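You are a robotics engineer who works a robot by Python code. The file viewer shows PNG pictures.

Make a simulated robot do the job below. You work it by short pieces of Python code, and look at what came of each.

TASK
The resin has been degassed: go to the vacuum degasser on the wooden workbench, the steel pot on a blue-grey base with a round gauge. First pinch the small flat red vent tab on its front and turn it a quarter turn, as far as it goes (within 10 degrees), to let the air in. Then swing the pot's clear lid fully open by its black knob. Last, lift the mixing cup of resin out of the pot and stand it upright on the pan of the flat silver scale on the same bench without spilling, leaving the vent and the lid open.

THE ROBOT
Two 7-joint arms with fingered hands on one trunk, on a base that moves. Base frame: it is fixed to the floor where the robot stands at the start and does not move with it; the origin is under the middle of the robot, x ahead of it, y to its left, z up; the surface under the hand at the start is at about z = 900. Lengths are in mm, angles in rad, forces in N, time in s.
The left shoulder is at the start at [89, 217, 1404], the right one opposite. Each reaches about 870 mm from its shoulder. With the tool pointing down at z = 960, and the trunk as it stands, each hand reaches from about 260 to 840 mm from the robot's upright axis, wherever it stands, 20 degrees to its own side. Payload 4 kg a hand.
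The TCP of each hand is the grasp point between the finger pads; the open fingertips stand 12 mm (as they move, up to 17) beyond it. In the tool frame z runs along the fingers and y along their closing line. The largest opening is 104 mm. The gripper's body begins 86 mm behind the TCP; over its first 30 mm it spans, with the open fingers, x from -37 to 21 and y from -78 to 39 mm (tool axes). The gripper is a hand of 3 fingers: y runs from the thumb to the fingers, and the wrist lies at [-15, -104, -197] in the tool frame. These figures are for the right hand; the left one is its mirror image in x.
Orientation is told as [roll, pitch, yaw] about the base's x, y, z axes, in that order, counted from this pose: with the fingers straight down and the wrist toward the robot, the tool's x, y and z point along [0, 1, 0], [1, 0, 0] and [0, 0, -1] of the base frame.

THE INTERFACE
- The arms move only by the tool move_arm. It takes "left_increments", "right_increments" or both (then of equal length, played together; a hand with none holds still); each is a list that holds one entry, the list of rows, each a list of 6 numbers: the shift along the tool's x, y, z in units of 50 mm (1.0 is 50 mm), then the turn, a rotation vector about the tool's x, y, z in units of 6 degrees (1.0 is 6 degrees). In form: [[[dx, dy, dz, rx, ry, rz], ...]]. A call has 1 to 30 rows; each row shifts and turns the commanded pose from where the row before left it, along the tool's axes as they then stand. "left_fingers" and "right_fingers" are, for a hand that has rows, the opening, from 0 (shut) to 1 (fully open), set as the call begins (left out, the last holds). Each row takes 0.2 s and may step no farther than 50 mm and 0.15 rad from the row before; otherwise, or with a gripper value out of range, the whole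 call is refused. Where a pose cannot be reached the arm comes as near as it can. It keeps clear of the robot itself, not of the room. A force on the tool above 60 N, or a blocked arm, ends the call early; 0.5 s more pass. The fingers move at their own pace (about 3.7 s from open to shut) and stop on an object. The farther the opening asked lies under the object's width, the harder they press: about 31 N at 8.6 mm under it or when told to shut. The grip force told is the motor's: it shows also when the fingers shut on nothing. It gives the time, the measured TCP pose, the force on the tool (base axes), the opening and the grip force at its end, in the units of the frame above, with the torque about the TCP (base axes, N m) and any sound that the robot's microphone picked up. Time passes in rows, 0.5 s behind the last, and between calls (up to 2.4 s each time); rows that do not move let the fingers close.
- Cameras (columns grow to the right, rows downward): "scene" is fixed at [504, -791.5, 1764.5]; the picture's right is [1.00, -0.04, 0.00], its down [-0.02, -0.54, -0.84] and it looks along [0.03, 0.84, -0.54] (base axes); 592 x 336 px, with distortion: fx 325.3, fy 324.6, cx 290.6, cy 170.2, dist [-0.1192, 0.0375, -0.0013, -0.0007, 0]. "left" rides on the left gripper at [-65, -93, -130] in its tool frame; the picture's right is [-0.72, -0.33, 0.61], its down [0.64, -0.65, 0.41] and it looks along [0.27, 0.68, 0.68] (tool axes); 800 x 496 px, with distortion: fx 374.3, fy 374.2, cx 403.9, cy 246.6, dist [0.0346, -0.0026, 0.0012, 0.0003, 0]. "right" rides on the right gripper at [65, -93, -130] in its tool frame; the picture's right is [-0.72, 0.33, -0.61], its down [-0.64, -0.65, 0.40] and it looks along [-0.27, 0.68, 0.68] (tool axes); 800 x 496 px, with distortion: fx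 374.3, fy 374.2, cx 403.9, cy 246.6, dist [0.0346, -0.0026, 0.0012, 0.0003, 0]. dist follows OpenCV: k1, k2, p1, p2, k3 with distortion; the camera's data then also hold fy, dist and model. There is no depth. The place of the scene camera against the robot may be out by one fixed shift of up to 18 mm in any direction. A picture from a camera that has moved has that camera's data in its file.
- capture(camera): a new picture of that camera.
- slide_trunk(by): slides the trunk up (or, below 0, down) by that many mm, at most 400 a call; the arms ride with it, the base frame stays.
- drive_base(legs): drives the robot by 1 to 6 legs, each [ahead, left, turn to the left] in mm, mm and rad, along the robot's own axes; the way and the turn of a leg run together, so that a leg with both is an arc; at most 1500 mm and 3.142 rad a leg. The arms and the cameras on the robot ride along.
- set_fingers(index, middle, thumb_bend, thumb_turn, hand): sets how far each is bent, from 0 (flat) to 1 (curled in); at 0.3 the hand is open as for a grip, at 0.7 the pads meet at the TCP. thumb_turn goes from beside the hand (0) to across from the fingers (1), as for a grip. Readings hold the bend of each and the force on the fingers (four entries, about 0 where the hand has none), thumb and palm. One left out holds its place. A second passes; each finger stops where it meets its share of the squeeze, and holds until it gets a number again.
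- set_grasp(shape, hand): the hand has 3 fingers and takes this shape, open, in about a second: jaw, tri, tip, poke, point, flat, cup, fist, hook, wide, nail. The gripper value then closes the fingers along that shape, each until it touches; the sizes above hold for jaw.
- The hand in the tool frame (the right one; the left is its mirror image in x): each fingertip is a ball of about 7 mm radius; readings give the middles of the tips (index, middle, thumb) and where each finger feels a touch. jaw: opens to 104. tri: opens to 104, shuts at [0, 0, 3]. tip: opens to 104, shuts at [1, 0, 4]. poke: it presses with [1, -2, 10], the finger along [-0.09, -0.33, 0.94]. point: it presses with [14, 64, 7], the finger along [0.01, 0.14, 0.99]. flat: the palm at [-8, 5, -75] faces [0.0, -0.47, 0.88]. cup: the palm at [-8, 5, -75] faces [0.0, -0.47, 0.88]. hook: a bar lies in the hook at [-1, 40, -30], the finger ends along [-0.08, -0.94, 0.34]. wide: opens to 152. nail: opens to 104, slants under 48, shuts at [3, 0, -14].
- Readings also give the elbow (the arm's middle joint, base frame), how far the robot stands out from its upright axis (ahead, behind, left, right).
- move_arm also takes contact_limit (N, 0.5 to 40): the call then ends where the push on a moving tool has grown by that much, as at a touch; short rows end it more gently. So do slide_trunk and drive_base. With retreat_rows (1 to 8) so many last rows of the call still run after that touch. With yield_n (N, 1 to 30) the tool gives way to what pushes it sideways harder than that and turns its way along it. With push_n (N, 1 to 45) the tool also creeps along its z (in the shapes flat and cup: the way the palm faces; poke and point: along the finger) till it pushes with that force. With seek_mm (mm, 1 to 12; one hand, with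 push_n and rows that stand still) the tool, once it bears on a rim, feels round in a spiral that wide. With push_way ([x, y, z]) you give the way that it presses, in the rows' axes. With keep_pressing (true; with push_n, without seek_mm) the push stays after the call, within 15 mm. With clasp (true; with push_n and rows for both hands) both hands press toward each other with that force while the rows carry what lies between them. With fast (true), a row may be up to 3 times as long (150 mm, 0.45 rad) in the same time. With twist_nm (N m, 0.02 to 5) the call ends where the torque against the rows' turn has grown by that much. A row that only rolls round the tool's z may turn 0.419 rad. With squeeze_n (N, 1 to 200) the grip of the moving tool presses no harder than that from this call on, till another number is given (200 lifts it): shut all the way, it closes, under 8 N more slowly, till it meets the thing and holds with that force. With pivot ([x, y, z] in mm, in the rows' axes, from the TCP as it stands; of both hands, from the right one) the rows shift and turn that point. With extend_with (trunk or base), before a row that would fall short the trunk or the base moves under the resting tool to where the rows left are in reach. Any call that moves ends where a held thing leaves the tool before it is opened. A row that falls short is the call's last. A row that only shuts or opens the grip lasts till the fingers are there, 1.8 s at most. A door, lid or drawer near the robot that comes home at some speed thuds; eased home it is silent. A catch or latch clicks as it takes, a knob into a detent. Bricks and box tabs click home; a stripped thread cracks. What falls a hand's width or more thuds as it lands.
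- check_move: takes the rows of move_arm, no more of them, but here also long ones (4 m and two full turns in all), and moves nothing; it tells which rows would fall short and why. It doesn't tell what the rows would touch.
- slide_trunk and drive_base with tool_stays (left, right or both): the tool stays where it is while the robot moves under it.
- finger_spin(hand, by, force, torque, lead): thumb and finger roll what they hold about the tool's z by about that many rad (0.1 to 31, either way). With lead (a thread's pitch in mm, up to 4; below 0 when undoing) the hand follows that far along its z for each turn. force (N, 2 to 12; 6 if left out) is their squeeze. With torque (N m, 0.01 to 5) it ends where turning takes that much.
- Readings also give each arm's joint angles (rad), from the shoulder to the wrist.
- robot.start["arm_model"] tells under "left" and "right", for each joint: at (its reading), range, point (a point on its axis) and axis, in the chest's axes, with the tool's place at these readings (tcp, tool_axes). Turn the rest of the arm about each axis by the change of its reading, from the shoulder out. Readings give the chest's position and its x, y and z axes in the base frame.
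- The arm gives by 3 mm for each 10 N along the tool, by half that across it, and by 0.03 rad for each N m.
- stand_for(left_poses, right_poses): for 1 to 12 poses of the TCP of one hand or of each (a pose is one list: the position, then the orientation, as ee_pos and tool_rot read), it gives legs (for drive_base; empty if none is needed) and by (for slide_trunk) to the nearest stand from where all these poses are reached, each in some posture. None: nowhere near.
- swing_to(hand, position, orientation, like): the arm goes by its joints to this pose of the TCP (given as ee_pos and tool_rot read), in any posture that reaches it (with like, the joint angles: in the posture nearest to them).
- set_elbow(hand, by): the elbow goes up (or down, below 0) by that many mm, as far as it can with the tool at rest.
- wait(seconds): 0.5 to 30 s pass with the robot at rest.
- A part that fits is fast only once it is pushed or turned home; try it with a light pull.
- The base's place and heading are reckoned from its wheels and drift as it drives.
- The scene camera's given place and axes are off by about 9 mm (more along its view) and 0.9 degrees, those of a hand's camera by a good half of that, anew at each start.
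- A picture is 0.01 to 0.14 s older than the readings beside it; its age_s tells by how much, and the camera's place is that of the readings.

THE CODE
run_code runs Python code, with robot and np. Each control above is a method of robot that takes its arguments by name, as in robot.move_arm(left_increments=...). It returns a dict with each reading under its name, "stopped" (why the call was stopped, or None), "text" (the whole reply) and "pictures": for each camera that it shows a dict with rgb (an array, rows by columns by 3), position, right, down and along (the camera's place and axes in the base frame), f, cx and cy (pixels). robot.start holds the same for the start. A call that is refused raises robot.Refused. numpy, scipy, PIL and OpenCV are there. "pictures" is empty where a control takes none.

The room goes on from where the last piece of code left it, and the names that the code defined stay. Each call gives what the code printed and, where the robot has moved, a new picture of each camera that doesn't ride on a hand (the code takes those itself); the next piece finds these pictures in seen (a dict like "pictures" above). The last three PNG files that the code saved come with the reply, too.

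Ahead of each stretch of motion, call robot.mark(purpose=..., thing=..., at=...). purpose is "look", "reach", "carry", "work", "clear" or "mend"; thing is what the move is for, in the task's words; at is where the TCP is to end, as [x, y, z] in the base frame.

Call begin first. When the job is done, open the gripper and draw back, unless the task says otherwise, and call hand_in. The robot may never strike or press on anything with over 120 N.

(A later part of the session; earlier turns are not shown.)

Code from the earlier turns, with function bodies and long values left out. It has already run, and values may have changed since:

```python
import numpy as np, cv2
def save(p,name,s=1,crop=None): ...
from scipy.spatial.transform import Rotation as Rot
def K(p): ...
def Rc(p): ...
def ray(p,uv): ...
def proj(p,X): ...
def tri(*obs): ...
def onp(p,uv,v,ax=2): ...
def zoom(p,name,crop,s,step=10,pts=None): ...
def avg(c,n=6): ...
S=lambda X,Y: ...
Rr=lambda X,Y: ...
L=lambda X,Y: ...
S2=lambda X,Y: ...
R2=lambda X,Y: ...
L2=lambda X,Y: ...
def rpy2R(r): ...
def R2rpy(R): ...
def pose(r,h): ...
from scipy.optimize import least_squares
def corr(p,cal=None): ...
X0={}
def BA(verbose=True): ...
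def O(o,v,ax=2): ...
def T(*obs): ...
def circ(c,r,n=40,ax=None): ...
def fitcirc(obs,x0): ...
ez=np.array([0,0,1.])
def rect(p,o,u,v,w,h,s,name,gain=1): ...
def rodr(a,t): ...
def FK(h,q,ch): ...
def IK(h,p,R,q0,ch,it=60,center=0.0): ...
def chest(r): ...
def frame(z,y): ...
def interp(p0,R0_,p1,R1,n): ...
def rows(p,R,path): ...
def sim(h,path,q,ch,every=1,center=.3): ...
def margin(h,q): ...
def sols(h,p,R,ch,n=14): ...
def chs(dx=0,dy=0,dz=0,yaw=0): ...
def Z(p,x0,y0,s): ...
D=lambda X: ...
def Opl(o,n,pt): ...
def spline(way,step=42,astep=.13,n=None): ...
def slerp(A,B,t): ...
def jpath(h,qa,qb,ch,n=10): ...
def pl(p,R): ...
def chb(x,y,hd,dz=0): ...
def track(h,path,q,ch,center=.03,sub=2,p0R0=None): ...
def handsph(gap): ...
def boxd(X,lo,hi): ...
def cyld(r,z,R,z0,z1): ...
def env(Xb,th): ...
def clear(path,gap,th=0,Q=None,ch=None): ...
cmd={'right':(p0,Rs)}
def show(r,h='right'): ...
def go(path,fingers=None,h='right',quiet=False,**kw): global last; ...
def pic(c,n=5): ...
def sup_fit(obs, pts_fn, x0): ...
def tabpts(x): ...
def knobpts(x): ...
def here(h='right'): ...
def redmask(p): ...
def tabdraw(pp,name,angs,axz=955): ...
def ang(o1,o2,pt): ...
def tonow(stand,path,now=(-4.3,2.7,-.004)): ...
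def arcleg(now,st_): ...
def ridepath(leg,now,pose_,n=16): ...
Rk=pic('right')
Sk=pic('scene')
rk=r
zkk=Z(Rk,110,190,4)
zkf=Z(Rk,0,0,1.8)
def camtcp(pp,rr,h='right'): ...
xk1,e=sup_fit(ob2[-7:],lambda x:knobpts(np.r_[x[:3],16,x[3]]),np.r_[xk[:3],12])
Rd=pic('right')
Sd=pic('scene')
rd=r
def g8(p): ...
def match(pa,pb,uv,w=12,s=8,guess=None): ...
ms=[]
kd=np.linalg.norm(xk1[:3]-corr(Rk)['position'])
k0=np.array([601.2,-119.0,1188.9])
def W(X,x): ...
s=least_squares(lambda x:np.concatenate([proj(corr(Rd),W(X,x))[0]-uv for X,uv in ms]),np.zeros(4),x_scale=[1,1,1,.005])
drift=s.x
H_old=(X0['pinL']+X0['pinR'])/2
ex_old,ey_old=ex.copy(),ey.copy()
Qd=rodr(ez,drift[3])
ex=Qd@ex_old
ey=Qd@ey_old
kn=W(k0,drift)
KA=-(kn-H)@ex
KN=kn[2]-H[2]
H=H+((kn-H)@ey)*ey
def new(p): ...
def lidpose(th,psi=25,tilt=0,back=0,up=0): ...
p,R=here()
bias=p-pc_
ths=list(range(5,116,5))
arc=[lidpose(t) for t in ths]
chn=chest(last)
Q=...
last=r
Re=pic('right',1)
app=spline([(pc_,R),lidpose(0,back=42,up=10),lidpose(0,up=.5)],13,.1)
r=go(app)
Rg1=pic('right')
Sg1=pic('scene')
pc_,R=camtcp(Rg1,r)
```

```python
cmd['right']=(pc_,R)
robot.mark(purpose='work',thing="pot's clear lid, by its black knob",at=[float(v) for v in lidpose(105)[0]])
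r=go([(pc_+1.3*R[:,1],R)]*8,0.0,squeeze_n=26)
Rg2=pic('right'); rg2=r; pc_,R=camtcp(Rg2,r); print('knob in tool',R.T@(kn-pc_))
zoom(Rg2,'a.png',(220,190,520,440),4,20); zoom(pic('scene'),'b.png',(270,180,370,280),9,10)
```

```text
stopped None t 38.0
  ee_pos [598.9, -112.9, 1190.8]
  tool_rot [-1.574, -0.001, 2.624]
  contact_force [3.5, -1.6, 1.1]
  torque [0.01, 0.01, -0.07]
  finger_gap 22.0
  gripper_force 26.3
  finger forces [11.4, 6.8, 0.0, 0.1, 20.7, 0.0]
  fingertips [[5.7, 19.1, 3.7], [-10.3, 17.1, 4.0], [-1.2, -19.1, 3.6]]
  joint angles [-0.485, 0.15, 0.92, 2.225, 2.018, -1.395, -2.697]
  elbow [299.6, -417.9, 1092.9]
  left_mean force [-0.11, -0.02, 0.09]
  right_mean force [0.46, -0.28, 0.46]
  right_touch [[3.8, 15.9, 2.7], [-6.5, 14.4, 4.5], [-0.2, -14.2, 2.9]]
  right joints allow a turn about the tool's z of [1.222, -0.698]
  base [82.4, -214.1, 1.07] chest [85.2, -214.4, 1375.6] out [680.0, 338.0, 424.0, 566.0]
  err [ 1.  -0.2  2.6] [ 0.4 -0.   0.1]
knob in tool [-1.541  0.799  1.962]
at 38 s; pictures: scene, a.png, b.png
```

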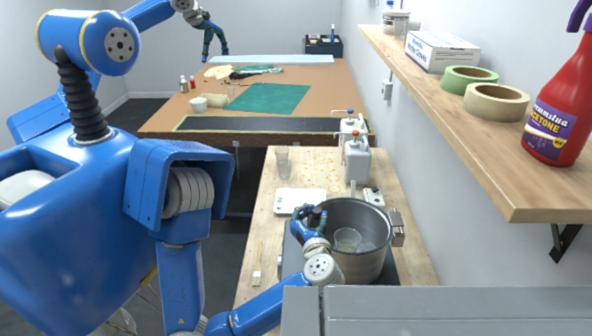

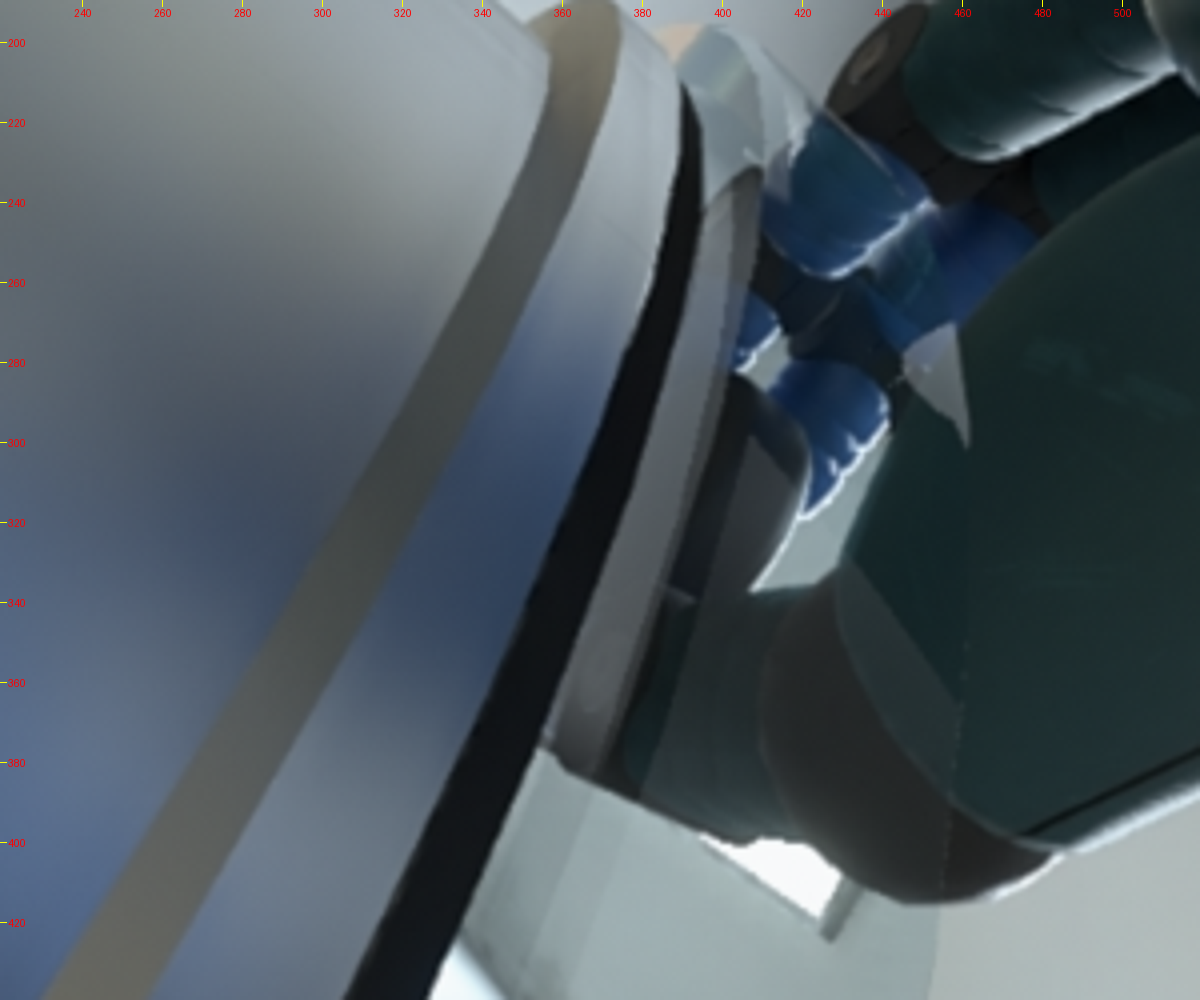

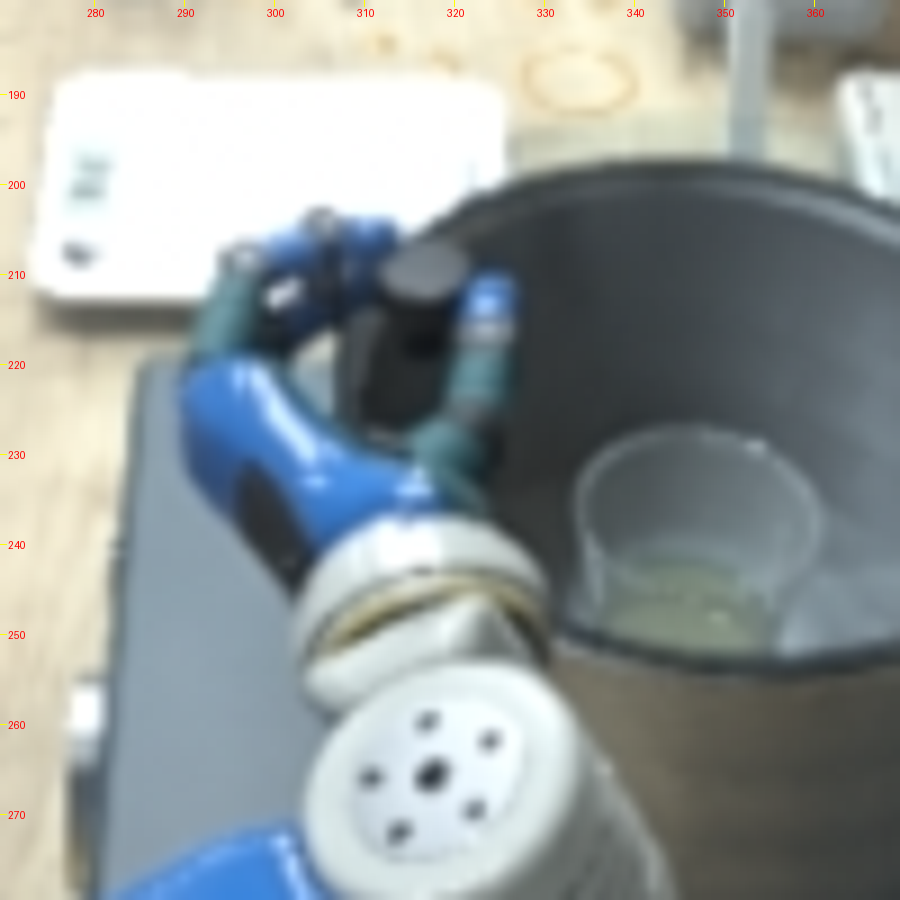

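```python
G0=cmd['right']; dH=np.zeros(3)
def onarc(th,da=0,dh=0):
    Q=rodr(ey,np.radians(th)); return H+Q@(G0[0]-H-da*ex+dh*ey),Q@G0[1]
def lidf(r,th):
    Q=rodr(ey,np.radians(th)); f=np.array(r.get('right_mean force',r['right_contact_force'])); print('force radial,normal,hinge',(f@(Q@-ex)).round(1),(f@(Q@ez)).round(1),(f@ey).round(1),'elbow D',D(np.array(r['right_elbow'])))
r=go([onarc(t) for t in [1,2.5,4,6,8,10,12,14]],contact_limit=22); lidf(r,14)
zoom(pic('scene'),'b.png',(250,130,430,280),6,10)
```

```text
stopped None t 40.7
  ee_pos [613.8, -114.5, 1241.8]
  tool_rot [-1.466, -0.217, 2.611]
  contact_force [3.4, -0.7, -6.1]
  torque [-0.1, -0.1, 0.0]
  finger_gap 20.1
  gripper_force 25.9
  finger forces [22.0, 9.9, 0.1, 0.1, 24.7, 0.1]
  fingertips [[5.7, 19.1, 3.7], [-11.1, 14.5, 3.1], [0.0, -17.8, 3.6]]
  joint angles [-0.469, 0.283, 0.983, 2.26, 2.112, -1.3, -2.332]
  elbow [338.6, -432.8, 1106.3]
  right_touch [[2.7, 17.0, 3.9], [-7.2, 14.5, 3.1], [1.0, -13.0, 3.0]]
  right joints allow a turn about the tool's z of [1.396, -1.222]
  base [82.4, -214.0, 1.071] chest [88.1, -214.7, 1374.9] out [681.0, 338.0, 423.0, 583.0]
  err [ 3.1 -0.7  0.3] [ 0.1 -0.2 -0.1]
force radial,normal,hinge -4.8 -5.1 -0.4 elbow D [-456.2 -341.8 1106.3]
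at 41 s; pictures: scene, b.png
```

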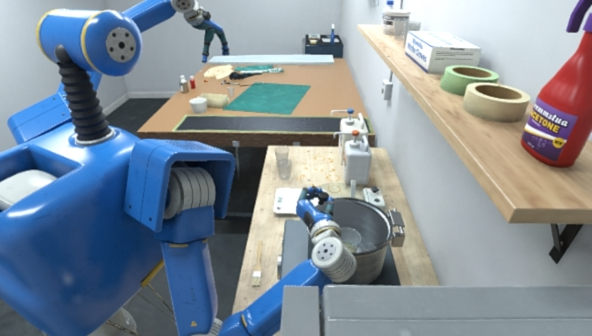

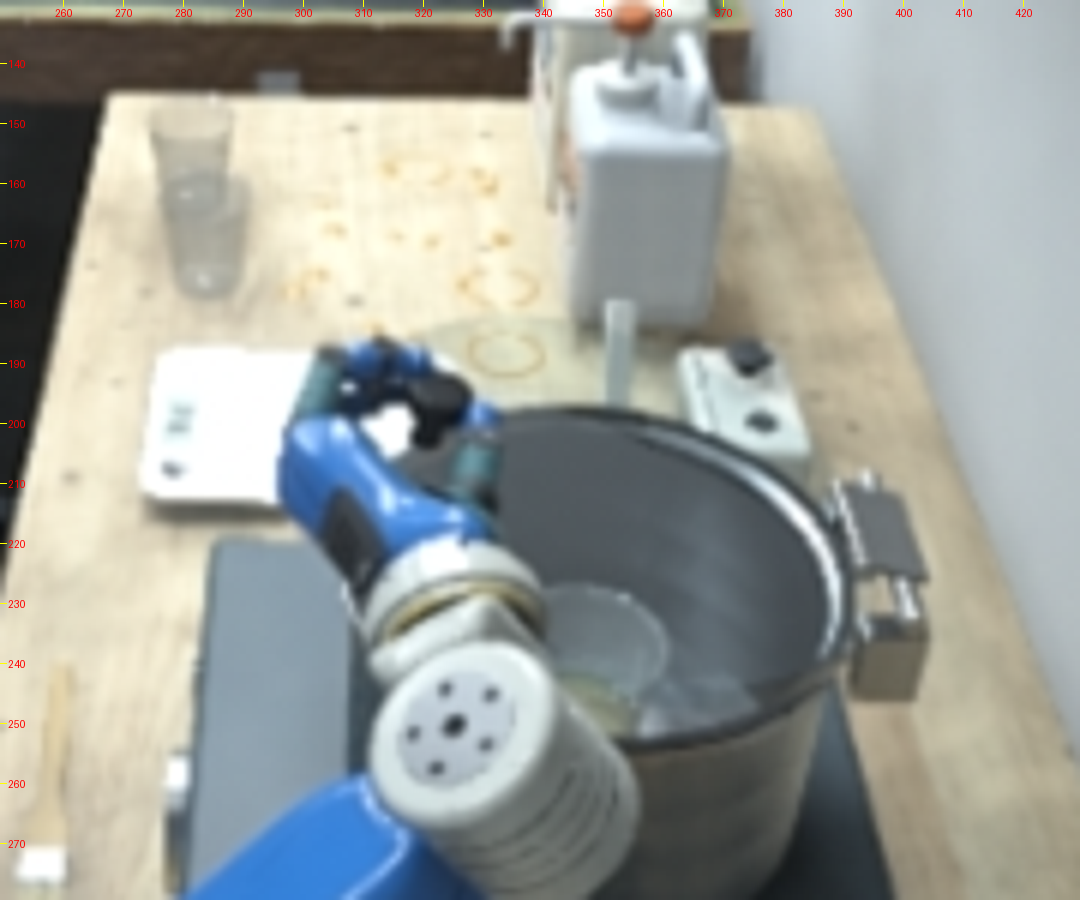

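```python
ts=np.linspace(14,55,12)[1:]
r=go([onarc(t,-2.0*min(1,(t-14)/15)) for t in ts]); lidf(r,55)
zoom(pic('scene'),'b.png',(270,110,470,280),5,10); Rl=pic('right'); zoom(Rl,'a.png',(0,0,800,496),1.5,50)
```

```text
stopped None t 43.5
  ee_pos [716.3, -123.2, 1359.2]
  tool_rot [-1.028, -0.831, 2.383]
  contact_force [-0.8, 0.2, -4.3]
  torque [-0.01, -0.05, -0.03]
  finger_gap 19.7
  gripper_force 26.5
  finger forces [15.6, 6.2, 0.0, 0.0, 22.9, 0.0]
  fingertips [[8.3, 19.1, 3.7], [-11.1, 14.5, 3.1], [0.0, -17.8, 3.6]]
  joint angles [-0.396, 0.775, 1.059, 1.936, 2.347, -1.073, -1.55]
  elbow [475.1, -463.4, 1182.0]
  right_touch [[5.5, 16.1, 3.8], [-6.2, 13.7, 2.6], [0.4, -13.8, 2.5]]
  right joints allow a turn about the tool's z of [1.396, -2.269]
  base [82.4, -214.0, 1.071] chest [86.7, -215.2, 1374.9] out [680.0, 338.0, 424.0, 683.0]
  err [ 1.3 -1.1  0.7] [ 0.  -0.2  0.1]
force radial,normal,hinge -3.1 -3.1 0.1 elbow D [-317.7 -361.4 1182. ]
at 44 s; pictures: scene, b.png, a.png
```

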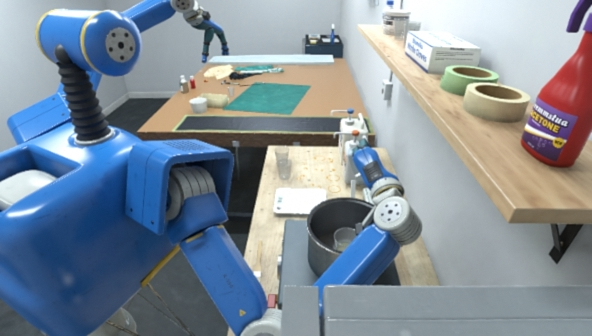

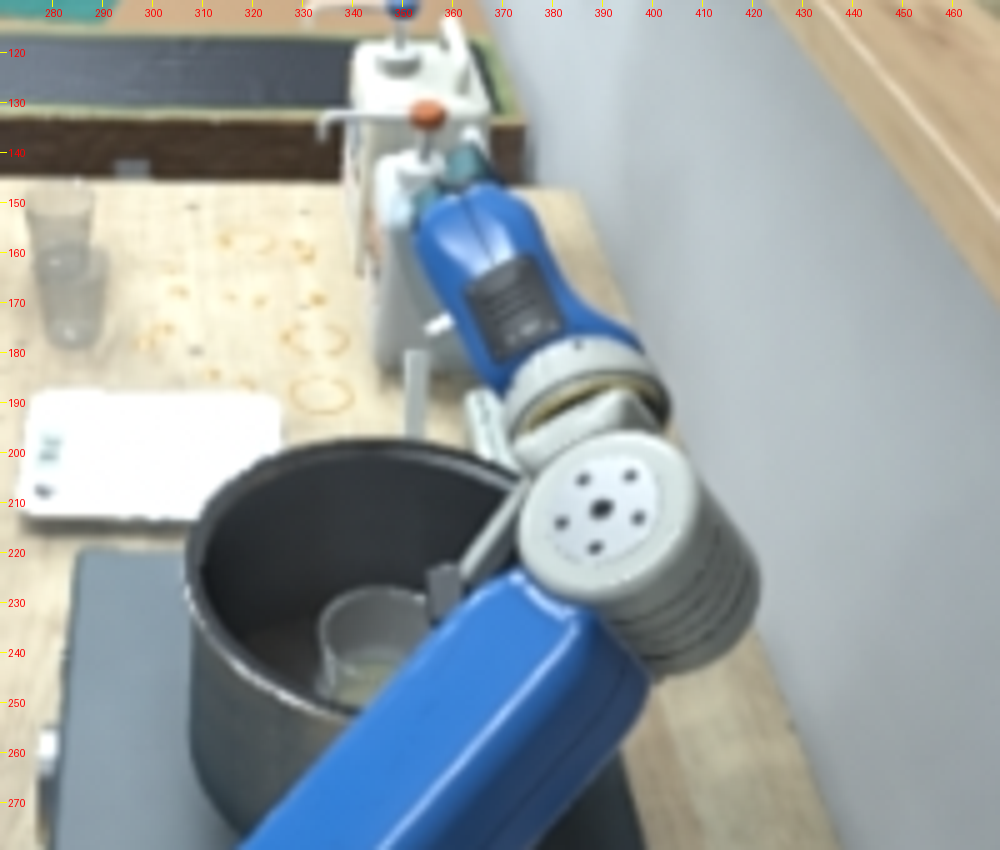

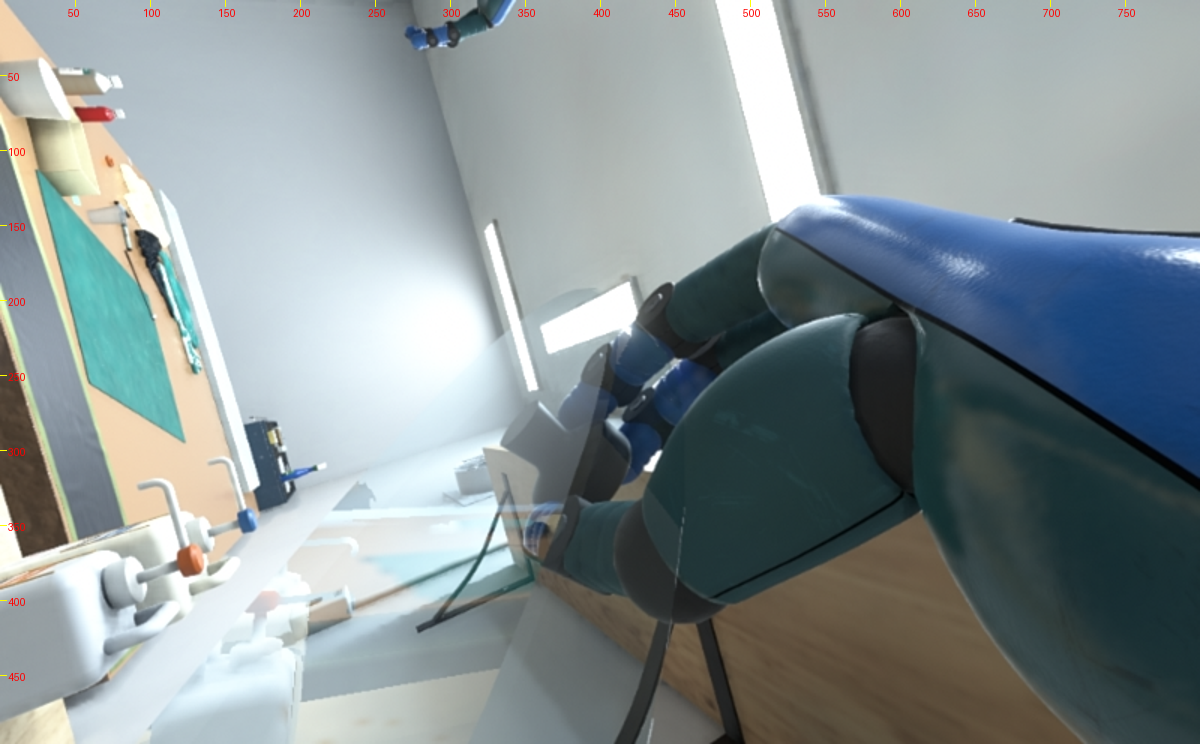

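```python
def wristpts(q,ch):
    _,_,pts,axs=FK('right',q,ch); a=axs[5]; u=np.cross(a,[0.3,.5,.8]);u/=np.linalg.norm(u);v=np.cross(a,u); t=np.linspace(0,6.28,24)
    return np.vstack([pts[5]+s*a+38*(np.outer(np.cos(t),u)+np.outer(np.sin(t),v)) for s in(-60,0,60)])
ts=list(range(60,116,5)); chn=chest(last)
Q,E=track('right',[onarc(t,-3) for t in ts],last['right_joint angles'],chn,.03)
for t,q in zip(ts,Q[1:]):
    e=env(wristpts(q,chn),t); print(t,q.round(2),D(FK('right',q,chn)[2][3]),{k:round(e[k].min()) for k in ['wall','brk','shelf']})
ts=np.r_[np.linspace(55,85,9)[1:],87.5,89]
r=go([onarc(t,-2.0-min(1,(t-55)/15)) for t in ts]); lidf(r,89)
zoom(pic('scene'),'b.png',(300,110,592,300),4,10); Rl=pic('right'); zoom(Rl,'a.png',(0,0,800,496),1.5,50)
```

```text
60 [-0.38  0.83  1.04  1.86  2.36 -1.06 -1.48] [-303.3 -359.2 1191. ] {'wall': 187, 'brk': 130, 'shelf': 90}
65 [-0.36  0.87  1.03  1.79  2.38 -1.06 -1.42] [-290.9 -355.4 1200.9] {'wall': 169, 'brk': 113, 'shelf': 77}
70 [-0.34  0.92  1.02  1.71  2.4  -1.06 -1.36] [-279.3 -350.8 1210.7] {'wall': 152, 'brk': 96, 'shelf': 70}
75 [-0.31  0.96  1.    1.62  2.42 -1.07 -1.3 ] [-268.2 -345.4 1220.3] {'wall': 134, 'brk': 81, 'shelf': 68}
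80 [-0.28  1.01  0.97  1.53  2.43 -1.08 -1.25] [-257.7 -339.  1229.6] {'wall': 117, 'brk': 66, 'shelf': 68}
85 [-0.25  1.05  0.94  1.44  2.45 -1.09 -1.2 ] [-247.6 -331.7 1238.7] {'wall': 100, 'brk': 52, 'shelf': 69}
90 [-0.21  1.08  0.91  1.34  2.47 -1.11 -1.16] [-237.9 -323.2 1247.7] {'wall': 83, 'brk': 41, 'shelf': 72}
95 [-0.17  1.12  0.87  1.24  2.48 -1.13 -1.12] [-228.5 -313.6 1256.6] {'wall': 66, 'brk': 31, 'shelf': 77}
100 [-0.12  1.16  0.82  1.12  2.49 -1.16 -1.08] [-219.3 -302.4 1265.5] {'wall': 51, 'brk': 23, 'shelf': 84}
105 [-0.05  1.19  0.76  1.    2.5  -1.2  -1.04] [-210.2 -289.4 1274.7] {'wall': 36, 'brk': 17, 'shelf': 92}
110 [ 0.03  1.22  0.7   0.86  2.5  -1.24 -1.01] [-201.  -273.9 1284.6] {'wall': 22, 'brk': 12, 'shelf': 102}
115 [ 0.14  1.25  0.62  0.7   2.5  -1.3  -0.98] [-191.4 -254.5 1296.7] {'wall': 10, 'brk': 10, 'shelf': 113}
stopped None t 46.0
  ee_pos [844.3, -132.9, 1384.3]
  tool_rot [-0.046, -1.134, 1.539]
  contact_force [0.1, 0.9, -1.4]
  torque [0.01, -0.03, 0.0]
  finger_gap 19.4
  gripper_force 25.9
  finger forces [19.3, 8.1, 0.0, 0.0, 21.8, 0.0]
  fingertips [[8.3, 19.1, 3.7], [-10.6, 13.0, 2.5], [-0.2, -16.9, 2.2]]
  joint angles [-0.222, 1.072, 0.93, 1.363, 2.459, -1.117, -1.164]
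  elbow [550.6, -432.5, 1245.9]
  right_touch [[5.3, 16.8, 4.0], [-7.0, 14.3, 2.5], [1.0, -12.1, 3.2]]
  right joints allow a turn about the tool's z of [1.047, -1.745]
  base [82.4, -214.0, 1.071] chest [86.8, -215.1, 1375.3] out [680.0, 338.0, 424.0, 792.0]
  err [ 1.9 -0.6  1.1] [ 0.1 -0.1  0.2]
force radial,normal,hinge -1.4 0.0 0.9 elbow D [-244.9 -324.5 1245.9]
at 46 s; pictures: scene, b.png, a.png
```

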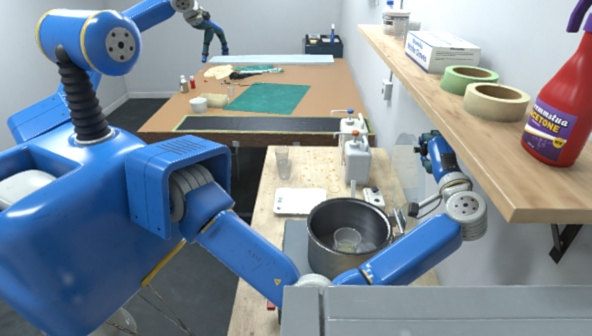

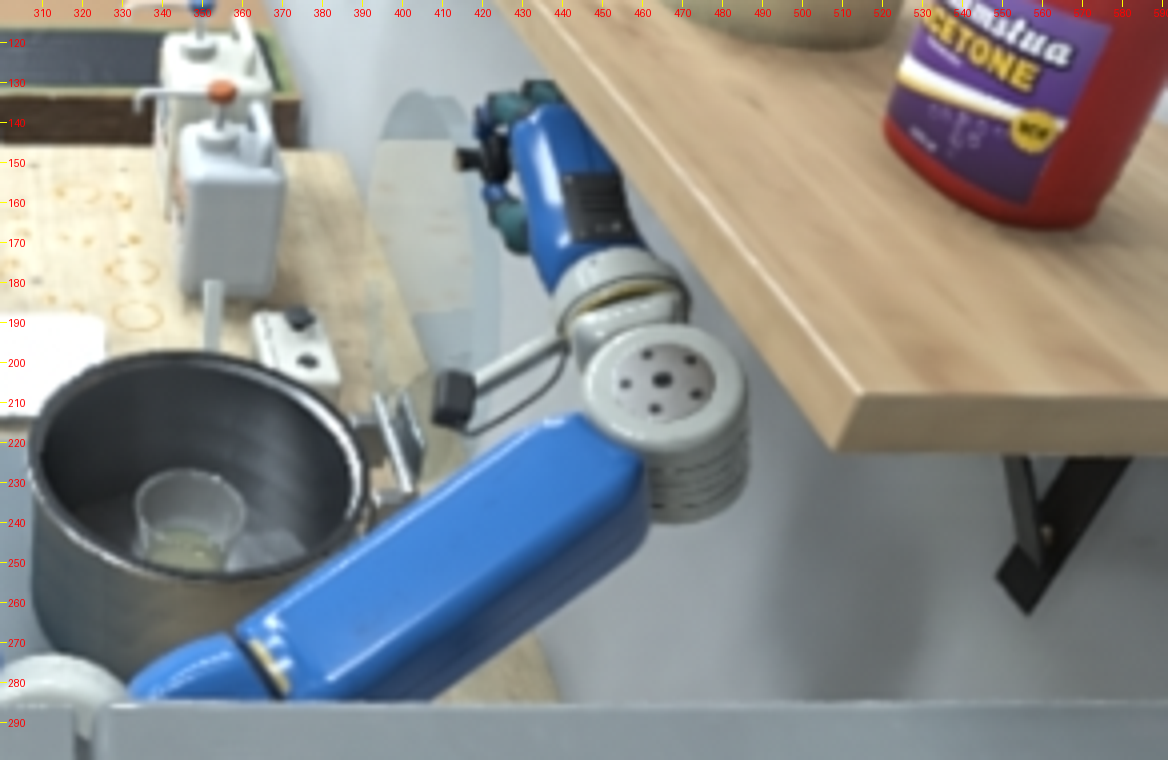

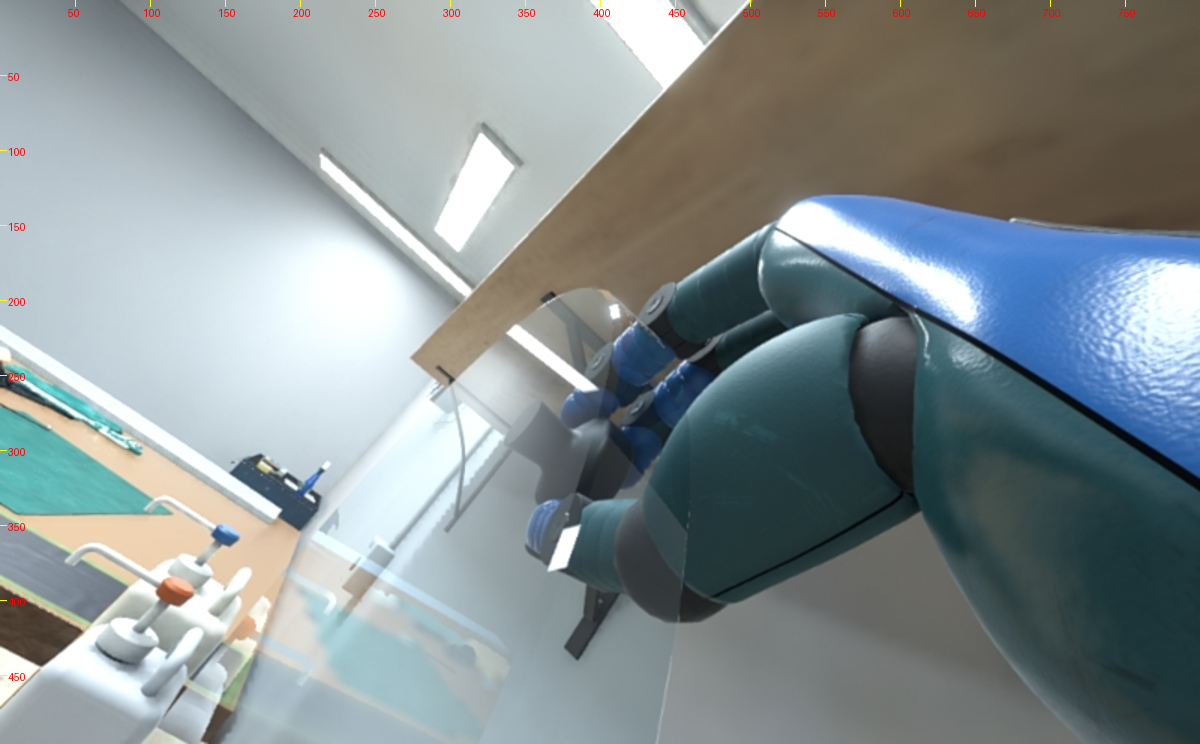

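```python
def lidang(r): return np.degrees(Rot.from_matrix(pose(r,'right')[1]@G0[1].T).as_rotvec()@ey)
ts=np.linspace(89,108,17)[1:]
r=go([onarc(t,-3.3) for t in ts],contact_limit=5); th=lidang(r); print(th); lidf(r,th)
zoom(pic('scene'),'b.png',(300,110,592,300),4,10); Rl=pic('right'); zoom(Rl,'a.png',(0,0,800,496),1.5,50)
```

```text
stopped stopped in row 13 (right hand): the force on the tool changed by as much as was asked; the commanded pose now lies on the row's line, as far along as the tool got t 49.1
  ee_pos [888.7, -137.3, 1373.7]
  tool_rot [0.448, -1.095, 1.099]
  contact_force [-6.2, -1.9, -4.5]
  torque [-0.04, -0.72, 0.29]
  finger_gap 17.8
  gripper_force 26.0
  finger forces [51.0, 36.5, 0.0, 0.0, 20.9, 0.0]
  fingertips [[8.5, 19.0, 3.5], [-11.5, 8.4, 0.4], [0.1, -16.1, 1.9]]
  joint angles [-0.054, 1.141, 0.845, 1.075, 2.423, -1.216, -1.038]
  elbow [583.1, -397.9, 1261.4]
  right_touch [[4.9, 16.5, 2.8], [-7.7, 6.6, 3.5], [1.4, -11.2, 1.8]]
  right joints allow a turn about the tool's z of [3.142, -0.524]
  stopped in row 13 (right hand) the force on the tool changed by as much as was asked; the commanded pose now lies on the row's line, as far along as the tool got
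  base [82.4, -214.1, 1.071] chest [83.6, -215.9, 1374.6] out [679.0, 338.0, 425.0, 830.0]
  err [-24.    0.7  10. ] [-0.3 -6.5  0.4]
101.48038353343874
force radial,normal,hinge -5.6 -5.0 -2.4 elbow D [-215.3 -287.4 1261.4]
at 49 s; pictures: scene, b.png, a.png
```

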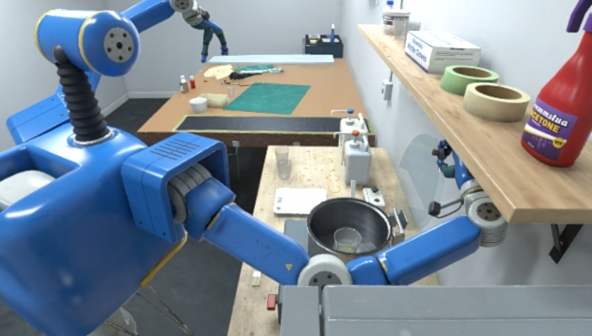

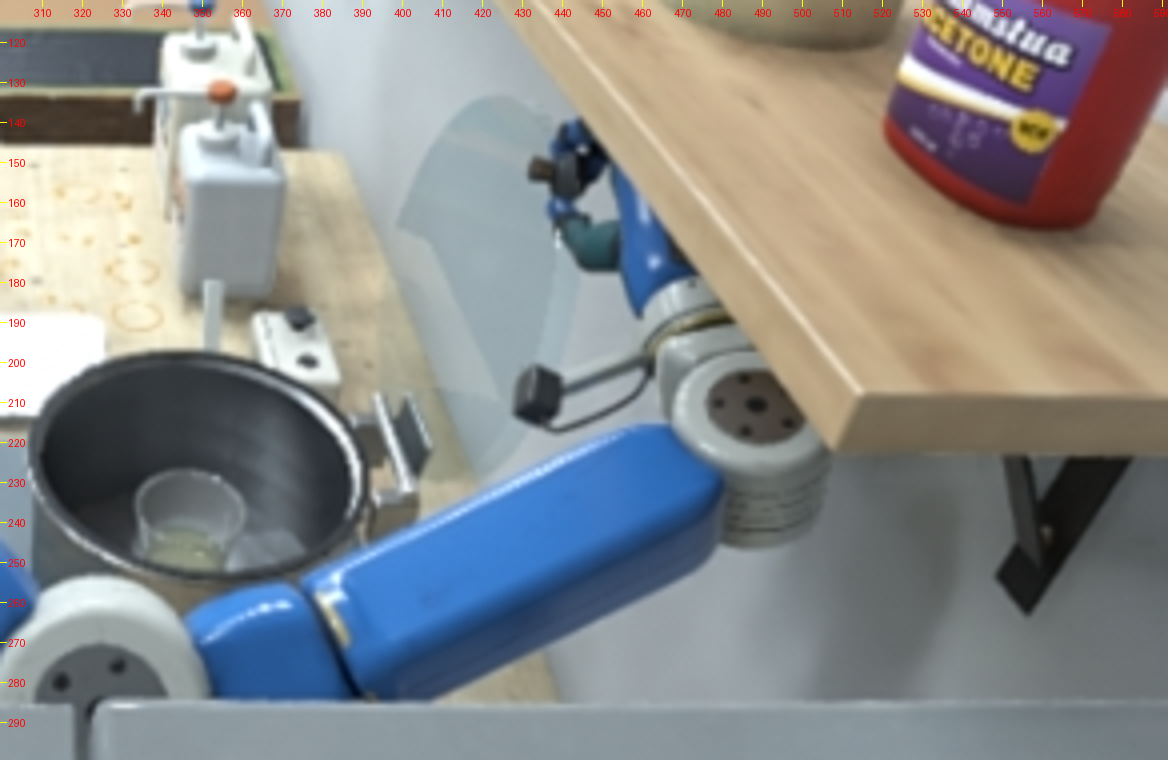

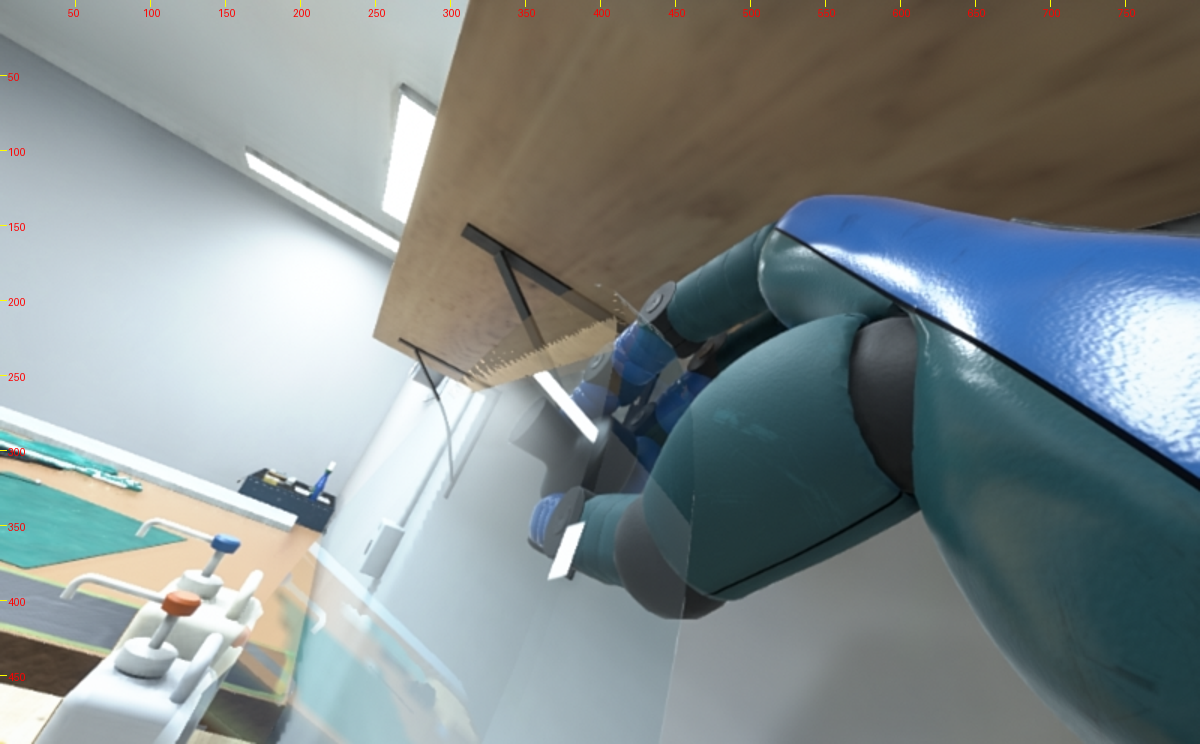

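```python
p,R=here()
robot.mark(purpose='clear',thing="lid's black knob",at=[float(v) for v in p-120*ey])
r=go([(p,R)]*6,.56); lidf(r,101); print(lidang(r))
So=pic('scene'); zoom(So,'b.png',(300,110,592,300),4,10); Ro=pic('right'); ro=r; zoom(Ro,'a.png',(220,150,520,440),4,20)
```

```text
stopped None t 52.0
  ee_pos [888.1, -137.5, 1373.5]
  tool_rot [0.412, -1.105, 1.138]
  contact_force [0.0, 0.2, 0.5]
  torque [-0.02, -0.01, 0.01]
  finger_gap 58.1
  gripper_force 0.0
  finger forces [0.0, 0.0, 0.0, 0.0, 0.0, 0.0]
  fingertips [[5.7, 36.3, 3.9], [-10.5, 35.7, 3.9], [0.5, -37.1, 2.2]]
  joint angles [-0.056, 1.138, 0.853, 1.084, 2.423, -1.227, -1.049]
  elbow [583.1, -397.9, 1261.4]
  left_mean force [0.2, 0.19, 0.15]
  right_mean force [0.03, -0.46, -0.63]
  right hand out of reach, approached as far as the arm can row 1 (row 1: the arm can't take that pose from this posture; short by 0.0 mm and 0.052 rad)
  right joints allow a turn about the tool's z of [3.316, -0.524]
  base [82.4, -214.0, 1.071] chest [85.2, -215.8, 1375.1] out [680.0, 338.0, 424.0, 831.0]
  err [-0.6 -0.2 -0.2] [ 0.1 -1.1  0.4]
force radial,normal,hinge -0.6 0.2 -0.5 elbow D [-215.3 -287.4 1261.4]
100.39857954197007
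at 52 s; pictures: scene, b.png, a.png
```

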